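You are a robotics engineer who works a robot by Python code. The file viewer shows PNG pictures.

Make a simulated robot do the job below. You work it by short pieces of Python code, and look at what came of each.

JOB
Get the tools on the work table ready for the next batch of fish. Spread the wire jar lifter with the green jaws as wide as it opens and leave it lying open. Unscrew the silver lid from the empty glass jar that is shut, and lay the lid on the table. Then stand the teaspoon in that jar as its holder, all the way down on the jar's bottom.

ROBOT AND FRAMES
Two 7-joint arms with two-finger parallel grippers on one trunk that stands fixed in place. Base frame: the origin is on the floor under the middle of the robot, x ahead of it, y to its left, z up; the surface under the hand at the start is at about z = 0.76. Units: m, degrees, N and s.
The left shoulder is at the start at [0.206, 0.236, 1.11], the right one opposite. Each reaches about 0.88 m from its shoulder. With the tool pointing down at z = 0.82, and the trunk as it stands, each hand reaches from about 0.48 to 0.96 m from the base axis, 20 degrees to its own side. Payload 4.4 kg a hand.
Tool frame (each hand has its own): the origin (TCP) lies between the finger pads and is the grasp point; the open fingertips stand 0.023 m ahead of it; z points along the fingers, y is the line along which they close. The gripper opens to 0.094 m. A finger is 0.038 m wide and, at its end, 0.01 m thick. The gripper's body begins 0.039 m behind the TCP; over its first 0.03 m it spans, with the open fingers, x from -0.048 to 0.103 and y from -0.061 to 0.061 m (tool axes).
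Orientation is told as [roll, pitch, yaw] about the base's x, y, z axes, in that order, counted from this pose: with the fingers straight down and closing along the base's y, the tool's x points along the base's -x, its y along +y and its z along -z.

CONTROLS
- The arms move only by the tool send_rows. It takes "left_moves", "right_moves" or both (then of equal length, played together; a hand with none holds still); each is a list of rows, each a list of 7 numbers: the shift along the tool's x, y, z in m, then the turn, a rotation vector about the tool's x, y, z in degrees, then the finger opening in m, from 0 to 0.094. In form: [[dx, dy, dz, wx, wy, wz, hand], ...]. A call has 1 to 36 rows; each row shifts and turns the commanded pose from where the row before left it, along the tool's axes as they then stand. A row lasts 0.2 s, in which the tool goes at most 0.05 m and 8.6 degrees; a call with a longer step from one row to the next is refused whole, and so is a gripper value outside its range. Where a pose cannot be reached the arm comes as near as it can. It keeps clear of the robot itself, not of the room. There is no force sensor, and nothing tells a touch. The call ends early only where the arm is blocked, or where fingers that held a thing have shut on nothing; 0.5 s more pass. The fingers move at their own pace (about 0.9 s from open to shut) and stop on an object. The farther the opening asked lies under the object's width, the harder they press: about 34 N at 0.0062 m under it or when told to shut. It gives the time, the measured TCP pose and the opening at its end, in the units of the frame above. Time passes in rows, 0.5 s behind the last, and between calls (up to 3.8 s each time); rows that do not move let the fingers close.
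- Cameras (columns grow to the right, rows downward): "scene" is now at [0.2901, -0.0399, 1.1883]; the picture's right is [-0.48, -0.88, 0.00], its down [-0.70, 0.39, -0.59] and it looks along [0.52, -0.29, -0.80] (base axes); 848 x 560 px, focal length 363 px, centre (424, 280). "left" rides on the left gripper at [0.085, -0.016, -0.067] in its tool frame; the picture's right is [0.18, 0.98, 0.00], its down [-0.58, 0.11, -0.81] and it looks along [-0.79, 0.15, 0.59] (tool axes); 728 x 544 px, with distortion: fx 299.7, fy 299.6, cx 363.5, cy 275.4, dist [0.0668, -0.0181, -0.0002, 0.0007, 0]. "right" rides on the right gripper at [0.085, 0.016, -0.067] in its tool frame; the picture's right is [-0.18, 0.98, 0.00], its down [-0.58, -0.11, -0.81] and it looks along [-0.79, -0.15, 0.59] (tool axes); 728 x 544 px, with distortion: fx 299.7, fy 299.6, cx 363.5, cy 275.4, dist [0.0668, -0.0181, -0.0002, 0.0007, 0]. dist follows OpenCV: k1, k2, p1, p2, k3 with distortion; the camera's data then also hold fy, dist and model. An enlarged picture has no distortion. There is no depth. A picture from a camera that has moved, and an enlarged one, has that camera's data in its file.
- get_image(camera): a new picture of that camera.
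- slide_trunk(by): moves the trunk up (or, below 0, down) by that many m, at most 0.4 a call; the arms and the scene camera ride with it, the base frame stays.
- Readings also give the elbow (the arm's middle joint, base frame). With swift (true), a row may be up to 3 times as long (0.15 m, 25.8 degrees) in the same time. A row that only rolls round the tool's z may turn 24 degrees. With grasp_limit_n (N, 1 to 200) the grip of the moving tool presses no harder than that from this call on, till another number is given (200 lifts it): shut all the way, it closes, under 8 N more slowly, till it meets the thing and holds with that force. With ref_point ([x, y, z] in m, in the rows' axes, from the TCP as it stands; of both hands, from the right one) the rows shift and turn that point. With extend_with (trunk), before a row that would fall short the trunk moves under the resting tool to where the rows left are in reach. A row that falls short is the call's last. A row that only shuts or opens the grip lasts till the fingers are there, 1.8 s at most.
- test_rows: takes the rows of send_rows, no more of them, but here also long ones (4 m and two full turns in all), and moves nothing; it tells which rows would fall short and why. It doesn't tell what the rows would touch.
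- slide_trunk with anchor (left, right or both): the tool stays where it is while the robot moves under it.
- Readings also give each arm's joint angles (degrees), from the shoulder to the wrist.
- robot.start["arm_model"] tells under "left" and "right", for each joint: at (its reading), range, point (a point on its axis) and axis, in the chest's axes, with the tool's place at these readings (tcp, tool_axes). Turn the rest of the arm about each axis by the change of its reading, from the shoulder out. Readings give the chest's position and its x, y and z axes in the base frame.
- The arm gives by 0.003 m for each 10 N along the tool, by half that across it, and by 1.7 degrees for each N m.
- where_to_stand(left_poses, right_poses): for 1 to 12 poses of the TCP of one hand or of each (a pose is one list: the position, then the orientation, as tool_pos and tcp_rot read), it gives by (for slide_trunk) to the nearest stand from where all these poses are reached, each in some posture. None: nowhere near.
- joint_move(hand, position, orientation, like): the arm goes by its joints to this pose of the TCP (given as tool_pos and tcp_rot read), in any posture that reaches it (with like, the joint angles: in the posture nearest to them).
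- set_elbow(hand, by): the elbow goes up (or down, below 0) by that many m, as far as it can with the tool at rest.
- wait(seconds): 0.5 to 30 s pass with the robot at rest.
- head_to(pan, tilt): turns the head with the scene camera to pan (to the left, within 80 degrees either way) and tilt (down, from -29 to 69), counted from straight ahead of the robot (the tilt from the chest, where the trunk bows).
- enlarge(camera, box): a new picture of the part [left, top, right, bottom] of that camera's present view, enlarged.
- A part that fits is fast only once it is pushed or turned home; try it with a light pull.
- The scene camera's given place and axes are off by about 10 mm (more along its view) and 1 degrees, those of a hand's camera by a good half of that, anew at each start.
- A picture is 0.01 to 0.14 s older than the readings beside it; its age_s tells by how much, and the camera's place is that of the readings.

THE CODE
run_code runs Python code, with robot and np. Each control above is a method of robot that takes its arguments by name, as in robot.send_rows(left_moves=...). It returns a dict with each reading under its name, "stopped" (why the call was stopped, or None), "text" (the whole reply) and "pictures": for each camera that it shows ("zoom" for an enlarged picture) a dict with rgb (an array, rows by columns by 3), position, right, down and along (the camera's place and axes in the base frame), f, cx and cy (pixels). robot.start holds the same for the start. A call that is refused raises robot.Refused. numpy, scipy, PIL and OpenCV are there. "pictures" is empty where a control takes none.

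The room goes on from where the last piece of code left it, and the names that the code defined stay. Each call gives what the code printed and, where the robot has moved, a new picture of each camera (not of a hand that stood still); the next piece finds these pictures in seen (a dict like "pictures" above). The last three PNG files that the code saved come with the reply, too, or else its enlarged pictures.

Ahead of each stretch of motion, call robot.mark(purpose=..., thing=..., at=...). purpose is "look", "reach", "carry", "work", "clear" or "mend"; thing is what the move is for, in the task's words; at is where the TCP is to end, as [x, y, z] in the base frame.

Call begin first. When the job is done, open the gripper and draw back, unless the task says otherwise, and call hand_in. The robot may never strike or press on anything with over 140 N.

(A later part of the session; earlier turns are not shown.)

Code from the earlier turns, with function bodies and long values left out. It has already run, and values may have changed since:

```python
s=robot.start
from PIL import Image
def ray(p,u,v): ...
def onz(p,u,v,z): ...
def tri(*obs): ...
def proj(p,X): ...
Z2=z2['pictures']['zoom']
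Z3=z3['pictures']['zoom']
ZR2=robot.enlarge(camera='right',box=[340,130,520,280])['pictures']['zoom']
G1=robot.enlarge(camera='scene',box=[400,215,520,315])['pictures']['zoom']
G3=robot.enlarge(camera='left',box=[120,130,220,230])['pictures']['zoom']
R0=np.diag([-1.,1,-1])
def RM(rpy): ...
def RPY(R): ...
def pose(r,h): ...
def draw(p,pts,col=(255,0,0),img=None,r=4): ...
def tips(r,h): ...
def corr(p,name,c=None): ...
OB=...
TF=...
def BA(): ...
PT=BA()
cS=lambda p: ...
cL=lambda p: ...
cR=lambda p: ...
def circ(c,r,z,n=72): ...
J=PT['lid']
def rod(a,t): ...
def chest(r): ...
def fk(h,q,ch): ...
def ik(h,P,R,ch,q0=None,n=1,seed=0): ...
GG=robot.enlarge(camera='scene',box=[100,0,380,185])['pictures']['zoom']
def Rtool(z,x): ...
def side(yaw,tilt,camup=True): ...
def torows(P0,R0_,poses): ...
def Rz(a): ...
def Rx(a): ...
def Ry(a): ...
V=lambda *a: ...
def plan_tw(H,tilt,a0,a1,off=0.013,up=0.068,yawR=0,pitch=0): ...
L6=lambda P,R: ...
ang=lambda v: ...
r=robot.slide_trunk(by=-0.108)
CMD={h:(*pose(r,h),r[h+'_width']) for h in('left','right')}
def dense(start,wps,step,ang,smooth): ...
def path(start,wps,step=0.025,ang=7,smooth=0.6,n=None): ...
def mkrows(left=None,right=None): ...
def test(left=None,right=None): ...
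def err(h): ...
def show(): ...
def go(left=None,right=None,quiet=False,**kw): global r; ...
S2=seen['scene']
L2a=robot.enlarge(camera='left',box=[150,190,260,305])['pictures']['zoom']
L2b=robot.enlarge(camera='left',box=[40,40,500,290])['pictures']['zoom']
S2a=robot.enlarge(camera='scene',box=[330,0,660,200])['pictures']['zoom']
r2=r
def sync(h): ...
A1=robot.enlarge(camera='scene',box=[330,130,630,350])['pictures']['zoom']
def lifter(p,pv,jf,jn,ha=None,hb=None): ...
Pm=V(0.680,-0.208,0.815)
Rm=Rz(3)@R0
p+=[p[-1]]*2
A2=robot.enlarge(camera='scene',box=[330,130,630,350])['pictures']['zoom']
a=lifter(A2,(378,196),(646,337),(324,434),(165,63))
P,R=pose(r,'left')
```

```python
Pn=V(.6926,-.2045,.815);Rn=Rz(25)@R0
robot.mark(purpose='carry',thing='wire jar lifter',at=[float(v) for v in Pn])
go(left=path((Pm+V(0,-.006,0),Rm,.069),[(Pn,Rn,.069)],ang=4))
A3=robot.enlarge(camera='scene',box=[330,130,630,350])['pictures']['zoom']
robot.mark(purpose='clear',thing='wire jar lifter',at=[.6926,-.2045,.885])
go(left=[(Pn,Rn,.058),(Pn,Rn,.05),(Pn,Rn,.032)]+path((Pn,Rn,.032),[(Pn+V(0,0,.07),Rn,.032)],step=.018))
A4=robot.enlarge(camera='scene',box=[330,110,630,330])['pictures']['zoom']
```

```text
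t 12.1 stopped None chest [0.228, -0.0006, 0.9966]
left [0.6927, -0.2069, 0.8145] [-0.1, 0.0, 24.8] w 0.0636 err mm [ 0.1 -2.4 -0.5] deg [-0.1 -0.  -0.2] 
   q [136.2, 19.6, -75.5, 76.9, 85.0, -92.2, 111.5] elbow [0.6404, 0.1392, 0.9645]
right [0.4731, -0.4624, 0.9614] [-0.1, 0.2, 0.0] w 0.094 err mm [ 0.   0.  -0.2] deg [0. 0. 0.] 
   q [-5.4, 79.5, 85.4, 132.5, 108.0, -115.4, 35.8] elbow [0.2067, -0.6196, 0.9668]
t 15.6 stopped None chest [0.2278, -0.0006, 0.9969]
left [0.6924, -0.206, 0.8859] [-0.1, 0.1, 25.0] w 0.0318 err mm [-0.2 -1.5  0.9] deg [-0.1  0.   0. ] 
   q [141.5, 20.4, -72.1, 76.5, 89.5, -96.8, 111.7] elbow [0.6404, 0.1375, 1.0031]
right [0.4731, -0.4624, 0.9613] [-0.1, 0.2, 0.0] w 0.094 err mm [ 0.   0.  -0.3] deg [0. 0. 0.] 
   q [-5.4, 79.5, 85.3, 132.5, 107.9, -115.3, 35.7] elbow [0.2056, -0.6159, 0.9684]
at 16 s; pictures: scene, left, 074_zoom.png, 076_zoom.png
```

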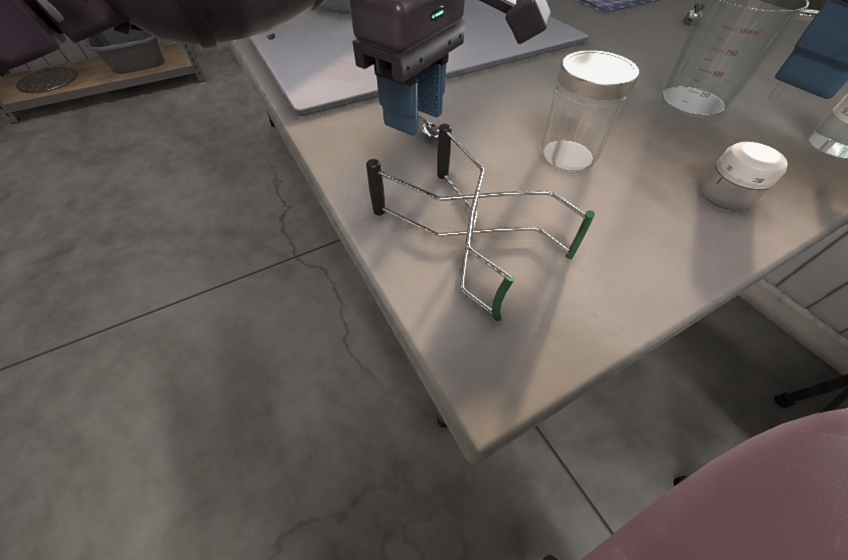

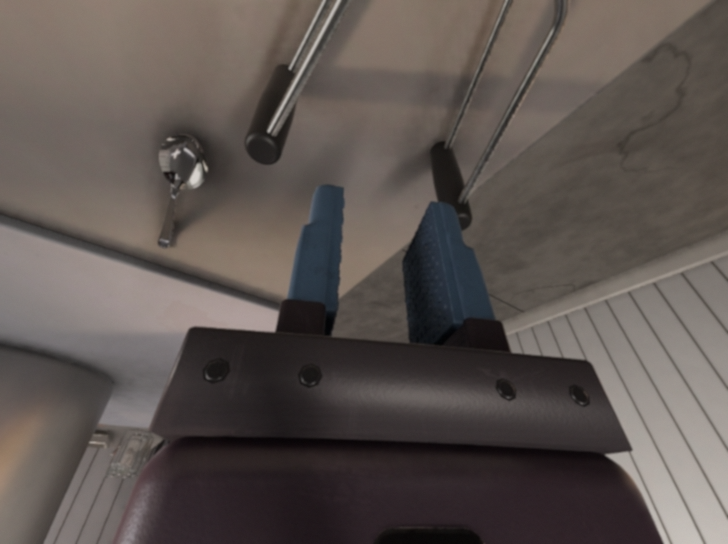

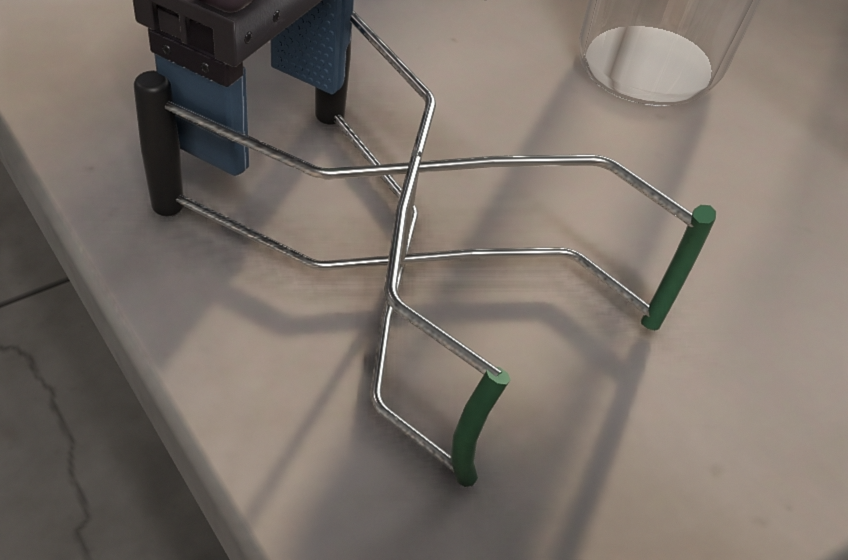

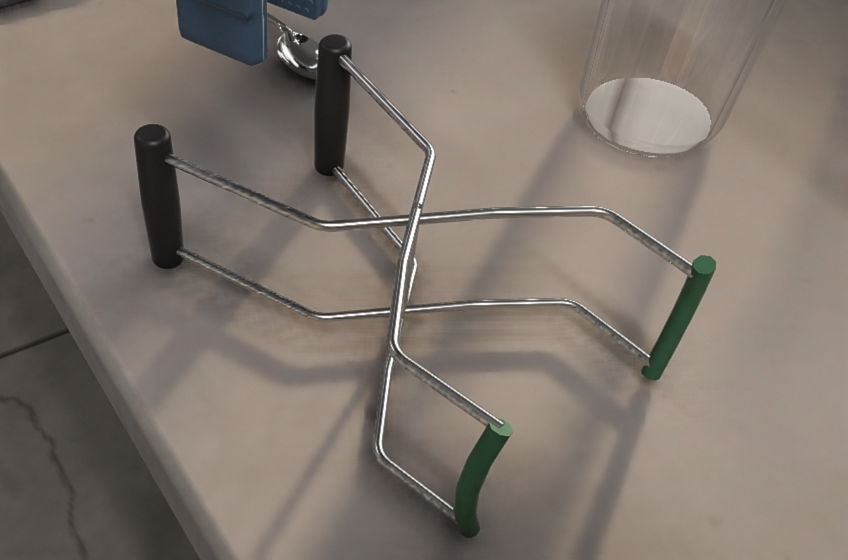

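```python
L3=seen['left']
L3a=robot.enlarge(camera='left',box=[120,120,240,260])['pictures']['zoom']
lifter(A3,(420,155),(703,214),(497,378),(151,80))
lifter(A4,(420,206),(703,265),(500,430),(152,133),(335,42))
ch=chest(r)
_,_,pts=fk('left',[136.2,19.5,-75.8,79.5,85.6,-92,104.5],ch)
w=pts[5];u=pts[4]-w;u/=np.linalg.norm(u)
for px in [(430,50),(475,22),(400,42),(385,55),(350,98),(300,125),(240,135),(170,120),(100,150),(0,170)]:
    o,d=ray(cS(S2),*px);t=np.linalg.lstsq(np.c_[u,-d],o-w,rcond=None)[0]
    print(px,'along %.3f rad %.3f'%(t[0],np.linalg.norm(w+u*t[0]-o-d*t[1])),'dist wrist %.3f'%np.linalg.norm(np.cross(w-o,d)))
# hand camera's housing, from two scene views
P1,R1=pose(s,'left');P2,R2=pose(r2,'left')
def intool(p,P,R):
    q=dict(p);q['position']=R.T@(p['position']-P)
    for k in('right','down','along'):q[k]=R.T@p[k]
    return q
T1=intool(cS(GG),P1,R1);T2=intool(cS(S2a),P2,R2)
print(T1['position'],T2['position'])
cr,cd,ca=V(.18,.98,0),V(-.58,.11,-.81),V(-.79,.15,.59)
def cambox(c,hw,hh,hd):return [c+cr*a*hw+cd*b*hh+ca*d*hd for a in(-1,1) for b in(-1,1) for d in(-1,1)]
B=cambox(V(.085,-.016,-.067),.0125,.0125,.0125)
Image.fromarray(np.hstack([draw(T1,B),draw(T2,B)])).save('a.png')
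```

```text
pivot [ 0.5959 -0.226   0.828 ] jaw far [ 0.5178 -0.2994  0.828 ] near [ 0.4938 -0.1864  0.828 ] gap 0.11546253424701501 angles 223.21617609408312 158.83911273609633 spread 64.3770633579868
 handle [ 0.6869 -0.1524  0.8305] 38.9713845821078 0.1170178969171307
pivot [ 0.596  -0.2262  0.828 ] jaw far [ 0.5177 -0.2997  0.828 ] near [ 0.4929 -0.1872  0.828 ] gap 0.11520832128066699 angles 223.2134437286246 159.2824658312444 spread 63.93097789738022
 handle [ 0.6856 -0.1523  0.8305] 39.488805306137635 0.11621822442096429
 handle [ 0.7074 -0.2544  0.8305] -14.18745576453496 0.11498810661715195
(430, 50) along 0.007 rad 0.042 dist wrist 0.043
(475, 22) along -0.040 rad 0.032 dist wrist 0.046
(400, 42) along 0.031 rad 0.031 dist wrist 0.042
(385, 55) along 0.046 rad 0.037 dist wrist 0.057
(350, 98) along 0.085 rad 0.058 dist wrist 0.100
(300, 125) along 0.129 rad 0.065 dist wrist 0.144
(240, 135) along 0.171 rad 0.060 dist wrist 0.181
(170, 120) along 0.207 rad 0.039 dist wrist 0.210
(100, 150) along 0.253 rad 0.044 dist wrist 0.248
(0, 170) along 0.304 rad 0.040 dist wrist 0.282
[ 0.3305  0.0296 -0.1712] [ 0.2488  0.245  -0.2022]
at 16 s; pictures: a.png
```

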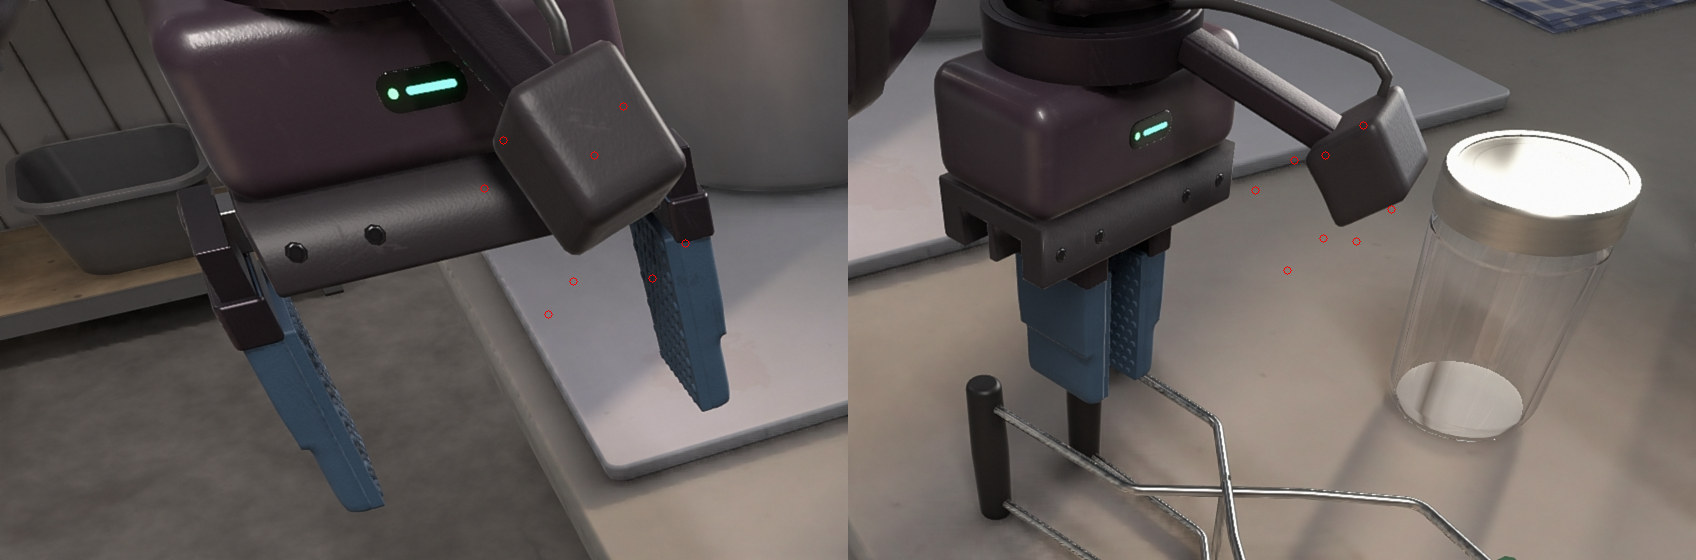

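```python
sync('left');sync('right')
def follow(h,ps,q=None,every=3):
    q=r[h+'_joint angles'] if q is None else q;ch=chest(r)
    for i,(P,R,w) in enumerate(ps):
        e,q=ik(h,P,R,ch,q)[0]
        if i%every==0 or i==len(ps)-1:
            pts=fk(h,q,ch)[2];print(i,'e%.1f'%e,np.round(q),'tcp',np.round(P,3),'elb',np.round(pts[3],2),'wr',np.round(pts[5],3),'cam',np.round(P+R@V(.1,0,-.07),3))
    return q
Rg=side(0,2);H0=V(J[0],J[1],0.816);OFF=0.013;Pg=H0-OFF*Rg[:,2]
Pr,Rr,_=CMD['right']
Ppre=Pg+V(-.072,0,.025)
W0=Pr-.162*Rr[:,2];W1=Ppre-.162*Rg[:,2]
rp=[]
for t in np.linspace(0,1,27)[1:]:
    R=Ry(-88*t)@R0@Rz(-180*t);rp.append((W0+(W1-W0)*t+V(0.01,0,0.01)*np.sin(np.pi*t)+.162*R[:,2],R,.094))
q=follow('right',rp+[(Pg,Rg,.094)])
TILT=35;T=Rx(-TILT);ax=T[:,2];H=V(.655,-.385,.90)
q=follow('right',path((Pg,Rg,.08),[(H-OFF*(T@Rg)[:,2],T@Rg,.08)]),q)
print('left')
Lr=lambda a:T@Rz(a)@R0
q=follow('left',path(CMD['left'],[(H+ax*.15,Lr(-60),.094),(H+ax*.15,Lr(-150),.094),(H+ax*.15,Lr(-240),.094),(H+ax*.072,Lr(-240),.094)],ang=20,smooth=0))
```

```text
0 e0.0 [  -4.   79.   83.  134.  105. -112.   28.] tcp [ 0.482 -0.461  0.952] elb [ 0.2  -0.62  0.96] wr [ 0.472 -0.461  1.114] cam [ 0.379 -0.473  1.016]
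3 e0.0 [  -1.   76.   77.  136.   95. -103.    6.] tcp [ 0.507 -0.457  0.928] elb [ 0.2  -0.62  0.94] wr [ 0.469 -0.457  1.085] cam [ 0.404 -0.504  0.975]
6 e0.0 [  1.  73.  72. 139.  85. -93. -16.] tcp [ 0.529 -0.453  0.908] elb [ 0.19 -0.61  0.92] wr [ 0.464 -0.453  1.056] cam [ 0.441 -0.528  0.946]
9 e0.0 [  1.  70.  67. 141.  75. -82. -37.] tcp [ 0.549 -0.449  0.892] elb [ 0.18 -0.61  0.9 ] wr [ 0.459 -0.449  1.026] cam [ 0.481 -0.543  0.93 ]
12 e0.0 [  1.  67.  61. 143.  65. -71. -56.] tcp [ 0.565 -0.446  0.879] elb [ 0.16 -0.6   0.89] wr [ 0.453 -0.446  0.995] cam [ 0.516 -0.546  0.929]
15 e0.0 [ -1.  65.  56. 144.  52. -58. -73.] tcp [ 0.576 -0.442  0.868] elb [ 0.14 -0.59  0.88] wr [ 0.445 -0.442  0.963] cam [ 0.54  -0.535  0.938]
18 e0.0 [-24.  73.  58. 144.  21. -37. -63.] tcp [ 0.582 -0.438  0.859] elb [ 0.14 -0.61  0.99] wr [ 0.436 -0.438  0.929] cam [ 0.547 -0.513  0.949]
21 e0.0 [-23.  73.  49. 144.  -9. -35. -62.] tcp [ 0.582 -0.434  0.851] elb [ 0.14 -0.61  0.98] wr [ 0.426 -0.434  0.894] cam [ 0.538 -0.481  0.955]
24 e0.0 [-16.  69.  39. 144. -32. -35. -71.] tcp [ 0.576 -0.431  0.844] elb [ 0.12 -0.6   0.94] wr [ 0.415 -0.431  0.859] cam [ 0.516 -0.443  0.949]
26 e0.0 [  0.  76.  24. 133. -37. -39. -73.] tcp [ 0.645 -0.429  0.816] elb [ 0.2  -0.61  0.91] wr [ 0.483 -0.429  0.822] cam [ 0.579 -0.429  0.919]
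0 e0.0 [ -3.  80.  27. 136. -35. -42. -79.] tcp [ 0.645 -0.42   0.833] elb [ 0.21 -0.62  0.93] wr [ 0.483 -0.42   0.839] cam [ 0.578 -0.408  0.935]
3 e0.0 [ -12.   87.   39.  141.  -26.  -51. -101.] tcp [ 0.643 -0.394  0.884] elb [ 0.24 -0.62  0.98] wr [ 0.481 -0.391  0.889] cam [ 0.576 -0.346  0.974]
4 e0.0 [ -14.   89.   44.  143.  -23.  -53. -109.] tcp [ 0.642 -0.385  0.9  ] elb [ 0.25 -0.62  1.  ] wr [ 0.48  -0.382  0.905] cam [ 0.576 -0.326  0.984]
left
0 e0.0 [143.  21. -71.  78.  87. -94. 102.] tcp [ 0.687 -0.22   0.906] elb [0.64 0.13 1.02] wr [ 0.678 -0.207  1.067] cam [ 0.586 -0.237  0.972]
3 e0.0 [145.  21. -66.  82.  85. -83.  69.] tcp [ 0.67  -0.261  0.966] elb [0.64 0.13 1.03] wr [ 0.652 -0.203  1.117] cam [ 0.572 -0.2    1.007]
6 e0.0 [145.  18. -59.  78.  89. -76.  28.] tcp [ 0.655 -0.299  1.023] elb [0.63 0.12 1.03] wr [ 0.655 -0.206  1.156] cam [ 0.611 -0.185  1.029]
9 e0.0 [145.  18. -59.  78.  89. -75. -31.] tcp [ 0.655 -0.299  1.023] elb [0.63 0.12 1.04] wr [ 0.655 -0.206  1.156] cam [ 0.71  -0.19   1.032]
12 e0.0 [145.  18. -59.  78.  89. -75. -91.] tcp [ 0.655 -0.299  1.023] elb [0.63 0.12 1.04] wr [ 0.655 -0.206  1.156] cam [ 0.755 -0.263  1.083]
15 e0.0 [ 147.   19.  -62.   78.   91.  -73. -148.] tcp [ 0.655 -0.301  1.02 ] elb [0.63 0.12 1.05] wr [ 0.655 -0.208  1.153] cam [ 0.705 -0.332  1.127]
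18 e0.0 [ 144.   13.  -66.   72.   88.  -68. -150.] tcp [ 0.655 -0.344  0.959] elb [0.62 0.09 1.02] wr [ 0.655 -0.251  1.092] cam [ 0.705 -0.374  1.066]
at 16 s; pictures: none, as the robot has not moved
```

```python
def boxpts(lo,hi,n=5):return np.array(np.meshgrid(*[np.linspace(a,b,n) for a,b in zip(lo,hi)])).reshape(3,-1).T
def gpts(h,w):
    sy=-1 if h=='left' else 1
    f=np.vstack([boxpts([-.019,w/2,-.039],[.019,w/2+.014,.003]),boxpts([-.019,w/2,.003],[.019,w/2+.01,.023],3)])
    cam=np.array(cambox(V(.095,-.018,-.075),.014,.014,.014))*V(1,-sy,1)
    return np.vstack([f,f*V(1,-1,1),boxpts([-.03,-.055,-.1],[.03,.055,-.039],7),boxpts([-.048,-.03,-.12],[.04,.03,-.06]),cam,boxpts([-.04,-.04,-.2],[.04,.04,-.125])])
OBS=dict(jar=(J[0],J[1],.0425,.879),timer=(.501,-.5595,.036,.825),cup=(.67,-.713,.07,.93),vin=(.4875,-.789,.036,1.01),
 l1=(.518,-.302,.012,.832),l2=(.565,-.295,.005,.83),l3=(.707,-.254,.009,.832),l4=(.686,-.152,.009,.832),l5=(.493,-.187,.012,.832),l6=(.6,-.226,.04,.83))
def clear(h,ps,skip=()):
    out={}
    for i,(P,R,w) in enumerate(ps):
        X=gpts(h,w)@R.T+P
        d={n:np.min(np.hypot(np.maximum(np.hypot(X[:,0]-x,X[:,1]-y)-rr,0),np.maximum(X[:,2]-zt,0))) for n,(x,y,rr,zt) in OBS.items() if n not in skip}
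        d['table']=X[:,2].min()-.76
        for n,v in d.items():
            if n not in out or v<out[n][0]:out[n]=(round(float(v),4),i)
    return {n:v for n,v in out.items() if v[0]<.06}
Ppre=Pg+V(-.047,0,.022);W1=Ppre-.162*Rg[:,2]
rp=[]
for t in np.linspace(0,1,29)[1:]:
    R=Ry(-88*t**1.25)@R0@Rz(-180*min(1,t/.88));rp.append((W0+(W1-W0)*t+V(-.012,-.015,0)*np.sin(np.pi*t**1.6)+.162*R[:,2],R,.094))
print(np.abs(np.array([np.linalg.norm(x[3:6]) for x in mkrows(right=rp)['right_moves']])).max())
print(clear('right',rp),clear('right',rp[:24]));print(clear('right',path(rp[-1],[(Pg,Rg,.094)],step=.005)))
H=V(.675,-.385,.895);Rh=T@Rg;Ph=H-OFF*Rh[:,2]
print(test(right=rp+[(Pg,Rg,.094),(Pg+V(0,0,.03),Rg,.08),(Ph,Rh,.08)]))
q=follow('right',rp+[(Pg,Rg,.094),(Ph,Rh,.08)])
lp=[(H+ax*.15,Lr(-60),.094),(H+ax*.15,Lr(-150),.094),(H+ax*.15,Lr(-250),.094),(H+ax*.072,Lr(-250),.094)]+[(H+ax*.072,Lr(a),.08) for a in range(-220,111,30)]
print(test(left=lp))
```

```text
8.214955322119016
{'jar': (0.0, 17), 'timer': (0.0185, 17), 'table': (0.0236, 18)} {'jar': (0.0, 17), 'timer': (0.0185, 17), 'table': (0.0236, 18)}
{'jar': (0.0045, 10), 'timer': (0.0392, 0), 'table': (0.0106, 10)}
every row is in reach
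0 e0.0 [  -5.   79.   83.  134.  106. -113.   28.] tcp [ 0.476 -0.461  0.951] elb [ 0.2  -0.62  0.96] wr [ 0.472 -0.461  1.113] cam [ 0.375 -0.474  1.019]
3 e0.0 [  -2.   75.   78.  136.   98. -107.    4.] tcp [ 0.488 -0.46   0.923] elb [ 0.19 -0.62  0.94] wr [ 0.467 -0.46   1.083] cam [ 0.393 -0.508  0.981]
6 e0.0 [ -0.  72.  72. 139.  89. -99. -20.] tcp [ 0.504 -0.459  0.897] elb [ 0.18 -0.61  0.92] wr [ 0.46  -0.459  1.053] cam [ 0.425 -0.537  0.948]
9 e0.0 [  0.  68.  67. 140.  80. -90. -43.] tcp [ 0.52  -0.459  0.876] elb [ 0.16 -0.6   0.9 ] wr [ 0.453 -0.459  1.023] cam [ 0.465 -0.555  0.928]
12 e0.0 [  0.  65.  63. 142.  71. -79. -66.] tcp [ 0.537 -0.459  0.859] elb [ 0.15 -0.6   0.88] wr [ 0.447 -0.459  0.994] cam [ 0.505 -0.558  0.922]
15 e0.0 [ -1.  62.  58. 143.  61. -67. -87.] tcp [ 0.553 -0.458  0.847] elb [ 0.13 -0.59  0.87] wr [ 0.441 -0.458  0.964] cam [ 0.537 -0.547  0.929]
18 e0.0 [  -3.   60.   53.  143.   50.  -54. -105.] tcp [ 0.568 -0.455  0.839] elb [ 0.12 -0.58  0.87] wr [ 0.436 -0.455  0.934] cam [ 0.555 -0.521  0.941]
21 e0.0 [  -3.   59.   46.  143.   34.  -43. -119.] tcp [ 0.581 -0.449  0.836] elb [ 0.12 -0.58  0.86] wr [ 0.434 -0.449  0.904] cam [ 0.557 -0.482  0.951]
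24 e0.0 [   1.   56.   40.  142.   16.  -34. -129.] tcp [ 0.592 -0.44   0.836] elb [ 0.11 -0.57  0.83] wr [ 0.434 -0.44   0.874] cam [ 0.547 -0.44   0.95 ]
27 e0.0 [   9.   46.   34.  141.    5.  -27. -132.] tcp [ 0.598 -0.429  0.838] elb [ 0.11 -0.53  0.77] wr [ 0.436 -0.429  0.844] cam [ 0.532 -0.429  0.941]
29 e0.0 [  20.   67.   27.  142.   -3.  -46. -147.] tcp [ 0.662 -0.385  0.895] elb [ 0.23 -0.59  0.82] wr [ 0.5   -0.382  0.9  ] cam [ 0.596 -0.326  0.979]
left hand would fall short: row 16 (row 16: joint 1, 7 at its end (1 is at the shoulder); short by 0.002 m and 8.0 degrees; another posture of the arm reaches the last pose; with extend_with the robot looks for a place from which the rows are in reach)
at 16 s; pictures: scene
```

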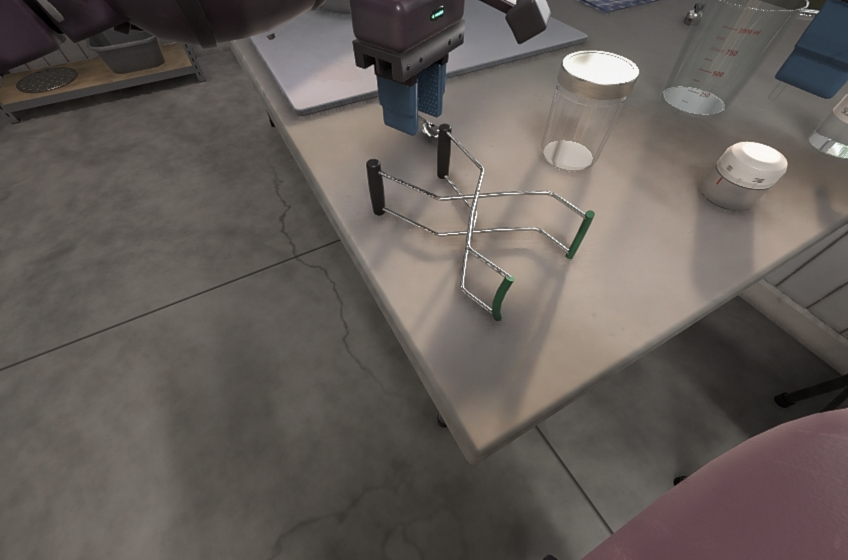

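```python
Ppre=V(.607,J[1],.89);W1=Ppre-.162*Rg[:,2]
rp=[]
for t in np.linspace(0,1,31)[1:]:
    R=Ry(-88*min(1,t/.9))@R0@Rz(-180*min(1,t/.8));rp.append((W0+(W1-W0)*t**1.7+V(.004,0,0)*np.sin(np.pi*t)+.162*R[:,2],R,.094))
print(max(np.linalg.norm(x[3:6]) for x in mkrows(right=rp)['right_moves']))
print(clear('right',rp),clear('right',rp[:26]));print(clear('right',path(rp[-1],[(Pg+V(-.03,0,.012),Rg,.094),(Pg,Rg,.094)],step=.005)))
print(test(right=rp+[(Pg+V(-.03,0,.012),Rg,.094),(Pg,Rg,.094),(Pg+V(0,0,.03),Rg,.08),(Ph,Rh,.08)]))
q=follow('right',rp+[(Pg+V(-.03,0,.012),Rg,.094),(Pg,Rg,.094)])
Pl,Rl,_=CMD['left'];Pst=H+ax*.19
lp=[]
for t in np.linspace(0,1,31)[1:]:
    u=1-(1-t)**2
    lp.append((Pl+(Pst-Pl)*u,Rx(-TILT*t)@Rz(25-245*t)@R0,min(.094,.032+.2*t)))
print(max(np.linalg.norm(x[3:6]) for x in mkrows(left=lp)['left_moves']),clear('left',lp),test(left=lp,right=rp))
from scipy.spatial.distance import cdist
def between(lp,rp):
    n=max(len(lp),len(rp));lp=lp+[lp[-1]]*(n-len(lp));rp=rp+[rp[-1]]*(n-len(rp))
    return np.round([cdist(gpts('left',a[2])@a[1].T+a[0],gpts('right',b[2])@b[1].T+b[0]).min() for a,b in zip(lp,rp)],3)
print(between(lp,rp))
print(between([(H+ax*.072,Lr(a),.084) for a in range(-250,90,10)],[(Ph,Rh,.08)]))
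```

```text
8.256154246950778
{'jar': (0.0108, 28), 'timer': (0.0551, 29)} {'jar': (0.0277, 19)}
{'jar': (0.0045, 20), 'timer': (0.0399, 8), 'table': (0.0106, 20)}
every row is in reach
0 e0.0 [  -4.   80.   84.  133.  106. -113.   28.] tcp [ 0.483 -0.462  0.961] elb [ 0.21 -0.62  0.96] wr [ 0.474 -0.462  1.123] cam [ 0.38  -0.475  1.025]
3 e0.0 [  -0.   79.   81.  133.   99. -106.    4.] tcp [ 0.511 -0.461  0.958] elb [ 0.21 -0.62  0.95] wr [ 0.474 -0.461  1.116] cam [ 0.411 -0.511  1.007]
6 e0.0 [  3.  78.  78. 134.  91. -98. -20.] tcp [ 0.537 -0.459  0.955] elb [ 0.21 -0.62  0.94] wr [ 0.474 -0.459  1.104] cam [ 0.453 -0.539  0.996]
9 e0.0 [  4.  76.  74. 136.  84. -90. -43.] tcp [ 0.56  -0.457  0.952] elb [ 0.21 -0.62  0.93] wr [ 0.473 -0.457  1.088] cam [ 0.5   -0.554  0.997]
12 e0.0 [  5.  74.  71. 137.  76. -80. -64.] tcp [ 0.58  -0.454  0.949] elb [ 0.2  -0.61  0.91] wr [ 0.471 -0.454  1.068] cam [ 0.542 -0.553  1.009]
15 e0.0 [  4.  72.  68. 139.  67. -70. -85.] tcp [ 0.596 -0.451  0.946] elb [ 0.19 -0.61  0.91] wr [ 0.468 -0.451  1.045] cam [ 0.571 -0.537  1.028]
18 e0.0 [   2.   70.   64.  141.   56.  -59. -103.] tcp [ 0.607 -0.447  0.942] elb [ 0.18 -0.61  0.9 ] wr [ 0.464 -0.447  1.018] cam [ 0.583 -0.508  1.045]
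21 e0.0 [   0.   69.   60.  142.   42.  -48. -118.] tcp [ 0.614 -0.443  0.938] elb [ 0.17 -0.6   0.9 ] wr [ 0.46  -0.443  0.989] cam [ 0.577 -0.469  1.052]
24 e0.0 [   3.   65.   53.  143.   25.  -40. -126.] tcp [ 0.615 -0.438  0.932] elb [ 0.16 -0.59  0.87] wr [ 0.455 -0.438  0.956] cam [ 0.561 -0.438  1.042]
27 e0.0 [   8.   57.   45.  144.   15.  -36. -127.] tcp [ 0.611 -0.433  0.915] elb [ 0.15 -0.57  0.82] wr [ 0.449 -0.433  0.921] cam [ 0.545 -0.433  1.018]
30 e0.0 [  12.   47.   31.  139.    4.  -27. -131.] tcp [ 0.615 -0.429  0.828] elb [ 0.13 -0.53  0.76] wr [ 0.453 -0.429  0.834] cam [ 0.549 -0.429  0.931]
31 e0.0 [  18.   48.   28.  134.    2.  -28. -132.] tcp [ 0.645 -0.429  0.816] elb [ 0.16 -0.53  0.74] wr [ 0.483 -0.429  0.822] cam [ 0.579 -0.429  0.919]
8.249439397015639 {'l3': (0.0429, 0), 'l4': (0.0459, 0), 'l6': (0.0546, 0)} every row is in reach
[0.16  0.161 0.167 0.176 0.188 0.184 0.183 0.177 0.163 0.153 0.145 0.14  0.138 0.134 0.132 0.131 0.13  0.126 0.119 0.111 0.107 0.107 0.11  0.115 0.116 0.118
 0.119 0.13  0.14  0.15 ]
[0.007 0.011 0.014 0.015 0.019 0.024 0.029 0.029 0.029 0.024 0.019 0.019 0.017 0.015 0.009 0.009 0.01  0.01  0.007 0.011 0.014 0.015 0.019 0.019 0.017 0.016
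 0.017 0.014 0.019 0.019 0.017 0.015 0.009 0.009]
at 16 s; pictures: scene
```

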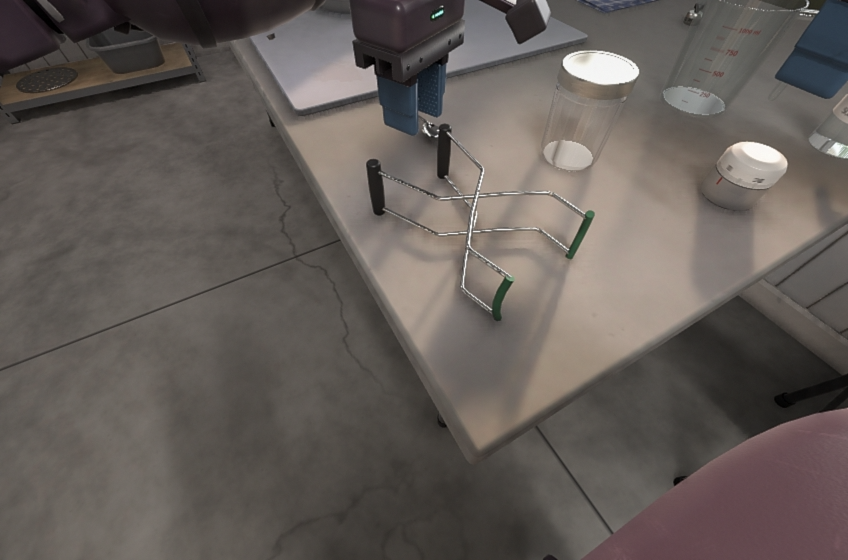

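```python
robot.mark(purpose='reach',thing='empty glass jar',at=[float(v) for v in Pg])
go(left=lp,right=rp,grasp_limit_n=200)
```

```text
t 22.1 stopped None chest [0.2276, -0.0006, 0.9976]
left [0.6727, -0.2757, 1.0488] [27.8, 21.7, 145.1] w 0.0925 err mm [-2.3  0.3 -1.8] deg [ 0.3 -0.3 -0.2] 
   q [144.6, 19.5, -54.2, 77.0, 88.7, -80.4, -131.1] elbow [0.6372, 0.1285, 1.0361]
right [0.6059, -0.4298, 0.8902] [0.6, 88.1, -179.7] w 0.094 err mm [-1.1 -0.5  0.2] deg [-0.  -0.1 -0.3] 
   q [4.2, 58.3, 41.1, 143.4, 2.6, -33.1, -116.5] elbow [0.1342, -0.5742, 0.8322]
at 22 s; pictures: scene, right, left
```

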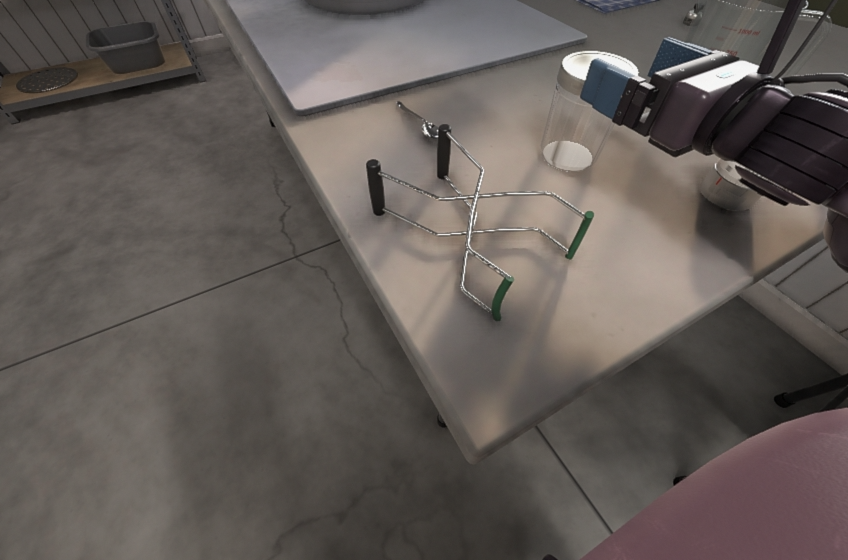

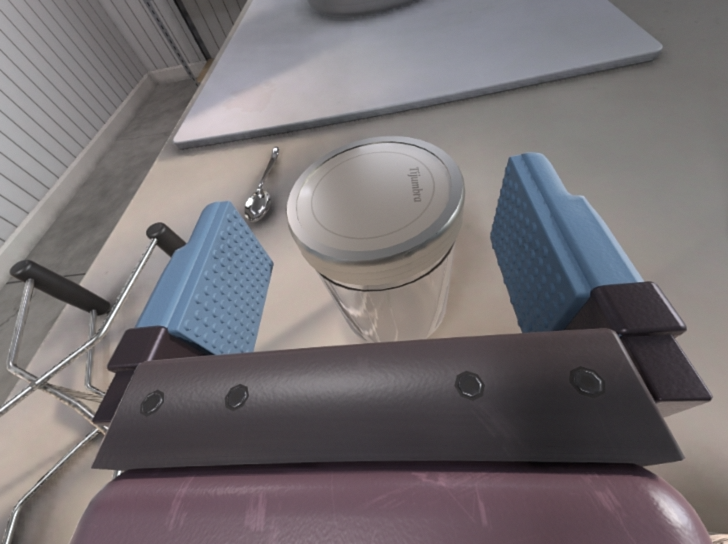

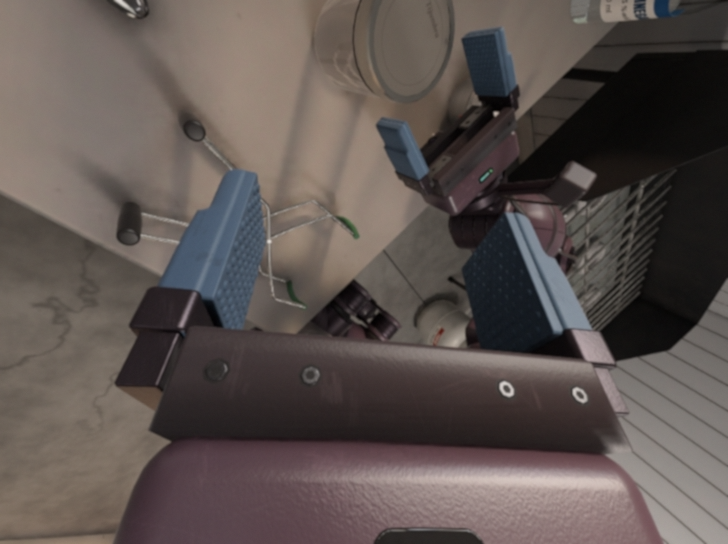

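```python
r4=r
R4=robot.enlarge(camera='right',box=[220,115,490,315])['pictures']['zoom']
R4s=robot.enlarge(camera='right',box=[215,138,310,232])['pictures']['zoom']
L4=robot.enlarge(camera='left',box=[300,0,600,220])['pictures']['zoom']
ims=[]
for p in (cR(R4),cL(L4)):
    im=draw(p,circ(J,0.0365,0.8782),r=1)
    im=draw(p,circ(J,0.0422,0.8620),(0,255,0),im,1)
    im=draw(p,tips(r,'right')+[PT['spE'],PT['spN']],(255,255,0),im,3)
    ims.append(im[:543])
Image.fromarray(np.hstack(ims)).save('a.png');Image.fromarray(R4s['rgb']).save('b.png');Image.fromarray(L3a['rgb']).save('c.png')
PROF=[(0,.046),(.046,.04),(.085,.058),(.129,.066),(.171,.061),(.207,.045),(.25,.046)]
def fore(h,q):
    pts=fk(h,q,chest(r))[2];w=pts[5];u=pts[4]-w;u/=np.linalg.norm(u)
    return min(np.hypot(max(0,.403-(w+u*a)[0]),max(0,(w+u*a)[2]-.76))-b for a,b in PROF)
for q0 in (r['right_joint angles'],[-5,70,40,143,-15,-35,-95]):
    q=follow('right',[(Ppre,Rg,0),(Pg+V(-.03,0,.012),Rg,.094),(Pg,Rg,.094)],q0,1);print(fore('right',q))
```

```text
0 e0.0 [   4.   58.   41.  143.    2.  -33. -117.] tcp [ 0.607 -0.429  0.89 ] elb [ 0.14 -0.57  0.83] wr [ 0.445 -0.429  0.896] cam [ 0.541 -0.429  0.992]
1 e0.0 [   9.   51.   30.  139.   -6.  -27. -119.] tcp [ 0.615 -0.429  0.828] elb [ 0.13 -0.55  0.78] wr [ 0.453 -0.429  0.834] cam [ 0.549 -0.429  0.931]
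2 e0.0 [  15.   53.   26.  134.   -7.  -28. -120.] tcp [ 0.645 -0.429  0.816] elb [ 0.16 -0.55  0.77] wr [ 0.483 -0.429  0.822] cam [ 0.579 -0.429  0.919]
-0.01577683063334384
0 e0.0 [ -6.  67.  42. 143. -14. -34. -94.] tcp [ 0.607 -0.429  0.89 ] elb [ 0.14 -0.6   0.9 ] wr [ 0.445 -0.429  0.896] cam [ 0.541 -0.429  0.992]
1 e0.0 [  2.  63.  29. 138. -26. -31. -92.] tcp [ 0.615 -0.429  0.828] elb [ 0.14 -0.58  0.85] wr [ 0.453 -0.429  0.834] cam [ 0.549 -0.429  0.931]
2 e0.0 [  8.  65.  24. 134. -26. -32. -92.] tcp [ 0.645 -0.429  0.816] elb [ 0.18 -0.59  0.84] wr [ 0.483 -0.429  0.822] cam [ 0.579 -0.429  0.919]
0.003734421604298155
at 22 s; pictures: a.png, b.png, c.png
```

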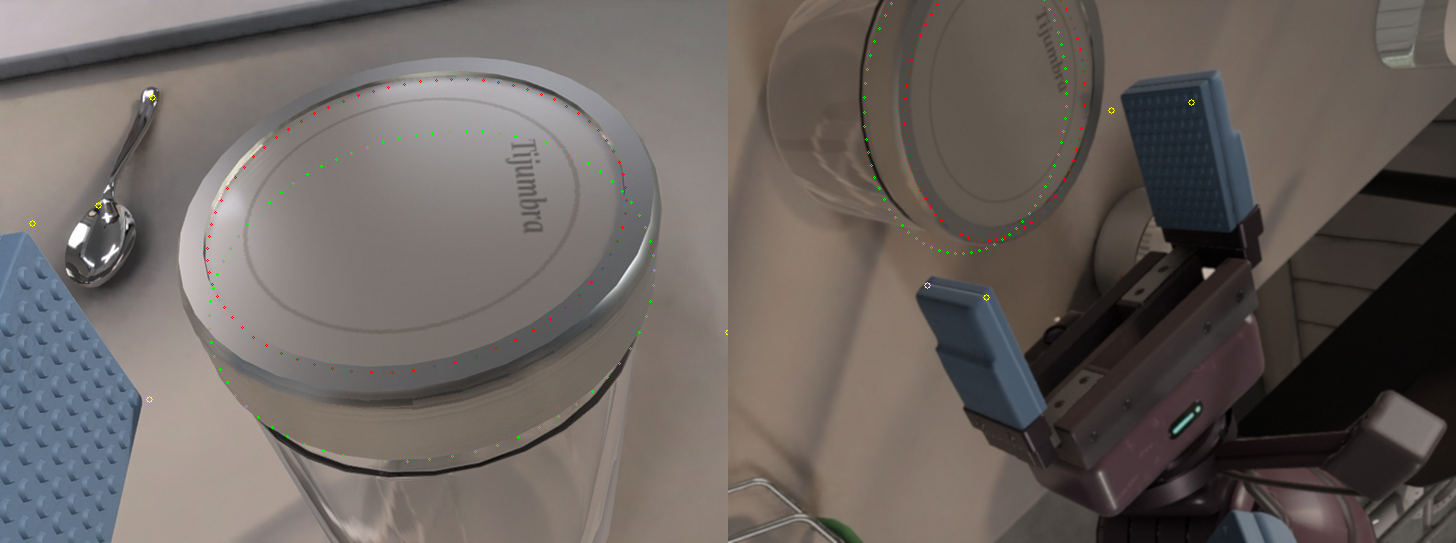

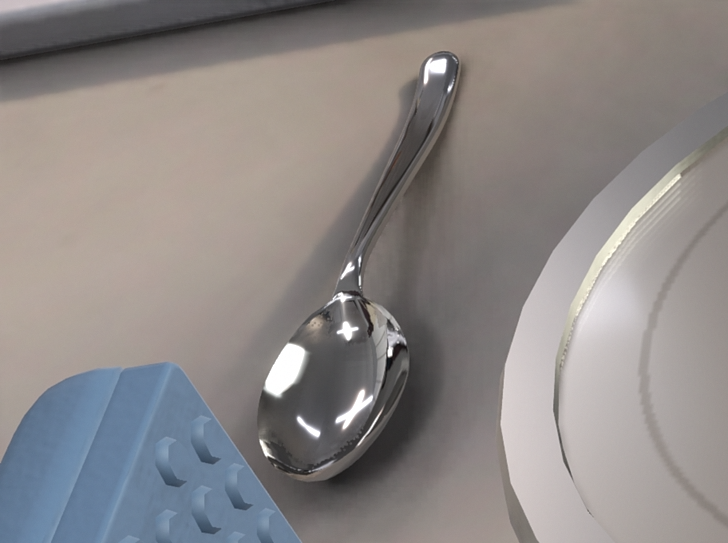

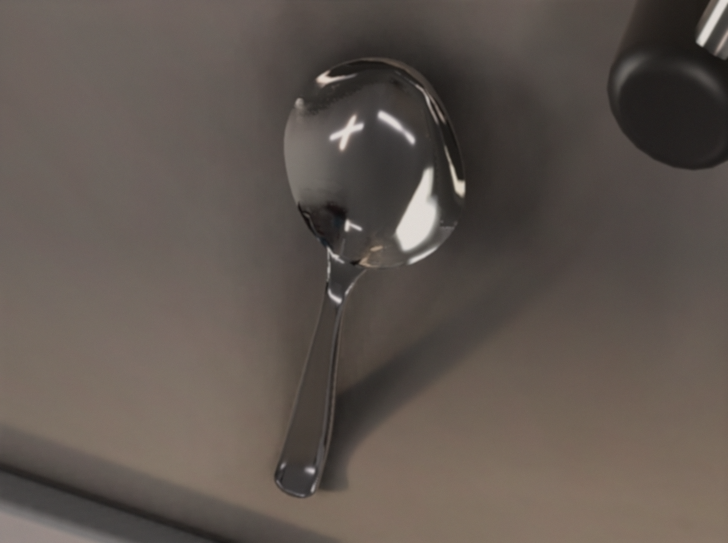

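```python
OB['tT']=[('scene',Z2,457,117,3),('right',ZR2,272,398,3),('right',R4,527,141,4),('left',L4,313,11,3)]
OB['ta']=[('scene',Z2,509,153,3),('right',ZR2,270,347,3),('right',R4,533,232,3),('left',L4,334,93,3)]
OB['lid'].append(('right',R4,414,205,3))
OB['spE']=[('scene',Z3,327,60,3),('right',ZR2,583,493,3),('left',L2a,336,495,5),('left',L3a,294,497,5),('right',R4s,443,52,5)]
OB['spN']=[('scene',Z3,443,173,4),('left',G3,332,275,5),('left',L2a,341,268,6),('left',L3a,347,260,6),('right',R4s,346,294,5)]
OB['speck']+=[('left',L2b,62,165,2)]
OB['hB']+=[('left',L2b,408,402,2)]
TF+=[('left',L4,r4,'right','tip',-1,1,393,97,3),('left',L4,r4,'right','tip',1,1,475,86,3),('left',L4,r4,'right','tip',-1,-1,202,277,3),('left',L4,r4,'right','tip',1,-1,262,286,3)]
PT=BA();print(J)
r=robot.set_elbow(hand='right',by=0.14);print(r['text'])
```

```text
tip left left 1 1 [ 6.1331 -4.7479]
tip left right 1 1 [-5.3165  2.4168]
scene [ 0.0003 -0.0012 -0.0094] [0.204  0.4224 0.1536]
left [-0.0045 -0.0047 -0.0034] [-0.5175 -0.3796 -0.2848]
right [-0.0018 -0.0001  0.0078] [-0.2802 -0.0315 -0.1492]
g [ 0.0185  0.0004  0.0235  0.0387  0.0212  0.0268 -0.0472] cost 29.80945631496882
hA [ 0.7021 -0.1721  0.831 ] [0.001  0.0006 0.0012]
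hB [ 0.718  -0.2303  0.8298] [0.0012 0.0006 0.0012]
pivt [ 0.6024 -0.2299  0.8275] [0.0011 0.0008 0.0014]
gft [ 0.5129 -0.292   0.8274] [0.0005 0.0005 0.0009]
bAt [ 0.6227 -0.1975  0.8214] [0.0008 0.0006 0.0012]
bBt [ 0.6359 -0.2476  0.8265] [0.0009 0.0008 0.0014]
bAb [ 0.6214 -0.198   0.77  ] [0.0011 0.0008 0.0016]
jft [ 0.5599 -0.292   0.8234] [0.001  0.0008 0.0015]
jfb [ 0.5595 -0.292   0.7722] [0.0011 0.0008 0.0018]
jnt [ 0.5336 -0.1974  0.8272] [0.0009 0.0008 0.0013]
jnb [ 0.534  -0.1973  0.765 ] [0.0009 0.0009 0.0017]
lid [ 0.6591 -0.43    0.878 ] [0.0009 0.0004 0.0008]
spE [ 0.9075 -0.2907  0.7631] [0.0022 0.0007 0.0015]
spN [ 0.8136 -0.2909  0.7728] [0.0014 0.0006 0.0012]
speck [ 0.7318 -0.353   0.7605] [0.0011 0.0006 0.0012]
tT [ 0.6713 -0.4514  0.8783] [0.0007 0.0005 0.0008]
ta [ 0.647  -0.4499  0.8791] [0.0008 0.0005 0.0007]
[ 0.6582 -0.4293  0.8782]
time_s: 23.6
left_tool_pos: [0.6728, -0.2759, 1.0487]
left_tcp_rot: [27.7, 21.6, 145.3]
left_width: 0.0925
left_joint angles: [144.6, 19.4, -54.2, 76.9, 88.7, -80.5, -130.9]
left_elbow: [0.6372, 0.1285, 1.0361]
right_tool_pos: [0.6062, -0.4297, 0.8899]
right_tcp_rot: [0.6, 88.0, -179.7]
right_width: 0.094
right_joint angles: [-19.4, 75.4, 47.8, 142.4, -27.5, -38.7, -74.2]
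right_elbow: [0.1595, -0.6138, 0.9732]
trunk travel left (down, up): [-0.003, 0.385]
chest position: [0.2276, -0.0007, 0.9975]
chest axes: [[0.6474, 0.0001, -0.7622], [0.0, 1.0, 0.0001], [0.7622, -0.0001, 0.6474]]
head pan, tilt: [-28.8, 53.6]
at 24 s; pictures: scene
```

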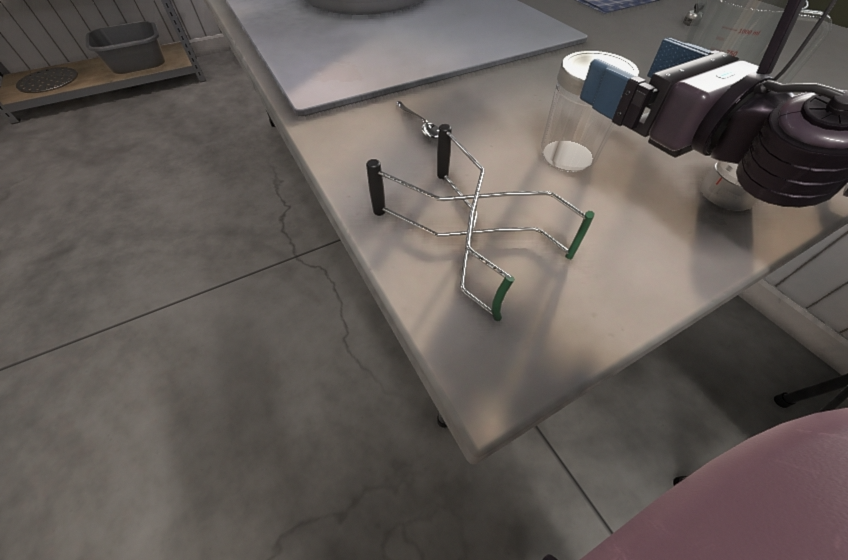

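```python
J=PT['lid'].copy()
WZ=robot.enlarge(camera='scene',box=[640,30,848,230])['pictures']['zoom']
def wrist_axes(h,q):
    P,R,pts=fk(h,q,chest(r));w=pts[5];u=pts[4]-w;u/=np.linalg.norm(u);a=np.cross(u,R[:,2]);a/=np.linalg.norm(a);return w,u,a*np.sign(a[2])
w,u,a=wrist_axes('right',r['right_joint angles']);print(w,u,a)
v=np.cross(a,u);im=None
for hh,rr,col in((-.04,.03,(255,0,0)),(-.03,.04,(0,255,0)),(0,.042,(255,255,0)),(.03,.04,(0,255,0)),(.04,.03,(255,0,0))):
    im=draw(cS(WZ),[w+a*hh+rr*(u*np.cos(t)+v*np.sin(t)) for t in np.linspace(0,6.28,60)],col,im,1)
Image.fromarray(im).save('a.png')
H0=V(J[0],J[1],.816);Pg=H0-OFF*Rg[:,2]
q=follow('right',[(Ppre,Rg,0),(Pg+V(-.03,0,.012),Rg,.094),(Pg,Rg,.094)],None,1);print(fore('right',q),wrist_axes('right',q))
```

```text
[ 0.4446 -0.4306  0.8967] [-0.7762 -0.5989  0.1972] [0.0344 0.2721 0.9617]
0 e0.0 [-19.  76.  47. 142. -28. -39. -74.] tcp [ 0.607 -0.429  0.89 ] elb [ 0.16 -0.61  0.97] wr [ 0.445 -0.429  0.896] cam [ 0.541 -0.429  0.992]
1 e0.0 [-11.  77.  31. 137. -42. -41. -67.] tcp [ 0.616 -0.43   0.828] elb [ 0.18 -0.61  0.95] wr [ 0.454 -0.43   0.834] cam [ 0.55  -0.43   0.931]
2 e0.0 [ -4.  82.  24. 133. -41. -43. -65.] tcp [ 0.646 -0.43   0.816] elb [ 0.22 -0.62  0.94] wr [ 0.484 -0.43   0.822] cam [ 0.58  -0.43   0.919]
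0.01611520450915775 (array([ 0.4843, -0.43  ,  0.8221]), array([-0.7234, -0.6161,  0.3116]), array([0.0317, 0.4213, 0.9064]))
at 24 s; pictures: a.png
```

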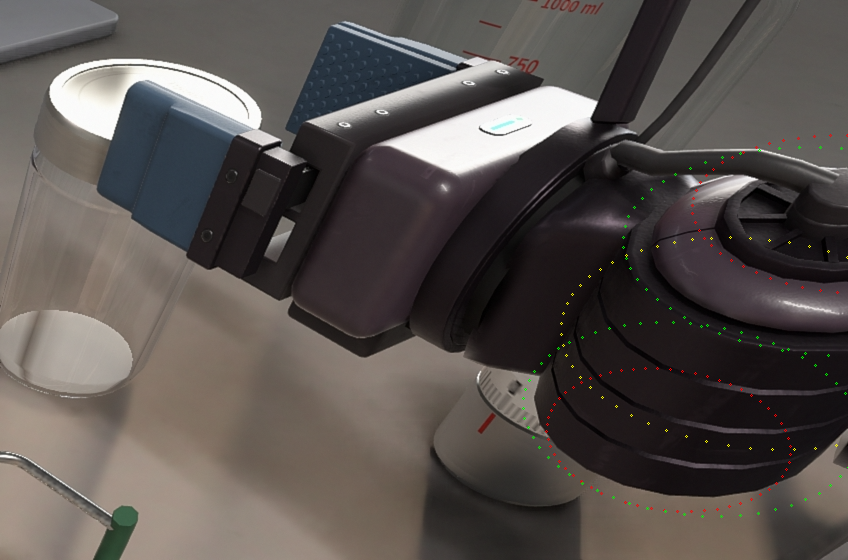

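```python
sync('right');sync('left')
p=path(CMD['right'],[(Pg+V(-.028,0,.014),Rg,.094),(Pg,Rg,.094)],step=.014)
print(clear('right',p))
go(right=p);print(fore('right',r['right_joint angles']))
```

```text
{'jar': (0.0038, 6), 'timer': (0.0398, 3), 'table': (0.0106, 8)}
t 25.6 stopped None chest [0.2298, 0.0004, 0.9946]
left [0.6728, -0.2758, 1.0488] [27.7, 21.6, 145.3] w 0.0925 err mm [0.  0.1 0.1] deg [0. 0. 0.] 
   q [145.0, 19.5, -54.1, 76.9, 88.7, -80.6, -130.8] elbow [0.638, 0.1277, 1.0356]
right [0.6478, -0.4315, 0.8174] [1.5, 88.2, -178.2] w 0.094 err mm [ 1.6 -1.5  0.9] deg [-0.  -0.2  0.3] 
   q [-3.2, 80.1, 25.2, 133.0, -40.4, -41.0, -66.9] elbow [0.2157, -0.6168, 0.9314]
0.01617899514665093
at 26 s; pictures: scene, right
```

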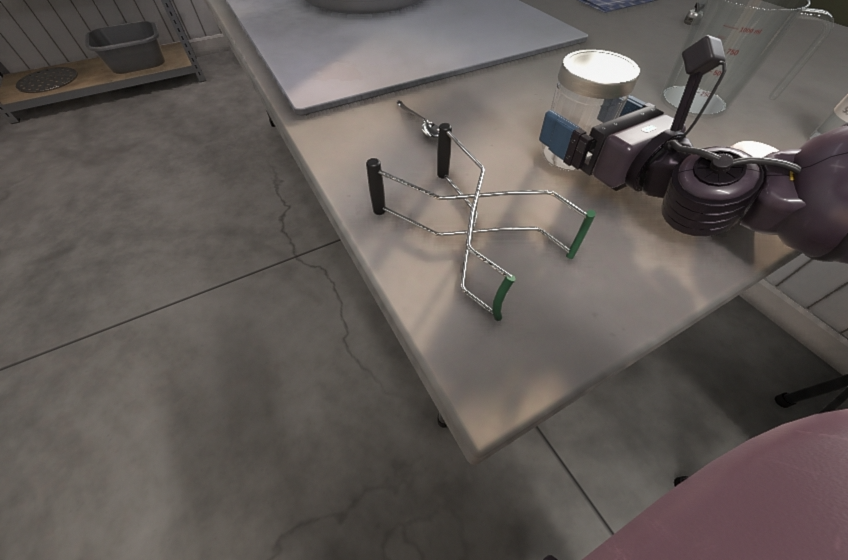

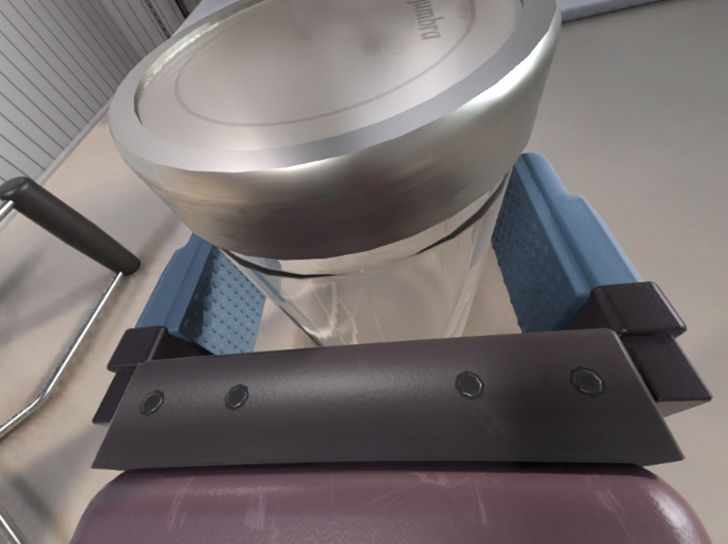

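```python
sync('right')
go(right=[(Pg,Rg,.088),(Pg,Rg,.083),(Pg,Rg,.078),(Pg,Rg,.065)])
r5=r;R5=robot.get_image(camera='right')['pictures']['right']
im=draw(cR(R5),circ(J,0.0365,0.8782),r=1);im=draw(cR(R5),circ(J,0.0422,0.862),(0,255,0),im,1);im=draw(cR(R5),circ(J,0.0295,0.8782),(0,0,255),im,1)
Image.fromarray(im).save('a.png')
```

```text
t 26.7 stopped None chest [0.2296, 0.0004, 0.9946]
left [0.6727, -0.2758, 1.0488] [27.7, 21.6, 145.3] w 0.0925 err mm [-0.1  0.1  0.1] deg [0. 0. 0.] 
   q [144.9, 19.4, -54.1, 76.9, 88.7, -80.6, -130.8] elbow [0.638, 0.1277, 1.0356]
right [0.6473, -0.4277, 0.817] [1.3, 88.1, -179.0] w 0.0771 err mm [1.1 2.3 0.5] deg [-0.  -0.1 -0.3] 
   q [-3.0, 80.3, 24.5, 133.5, -40.1, -42.2, -67.4] elbow [0.2161, -0.615, 0.9314]
at 27 s; pictures: scene, right, a.png
```

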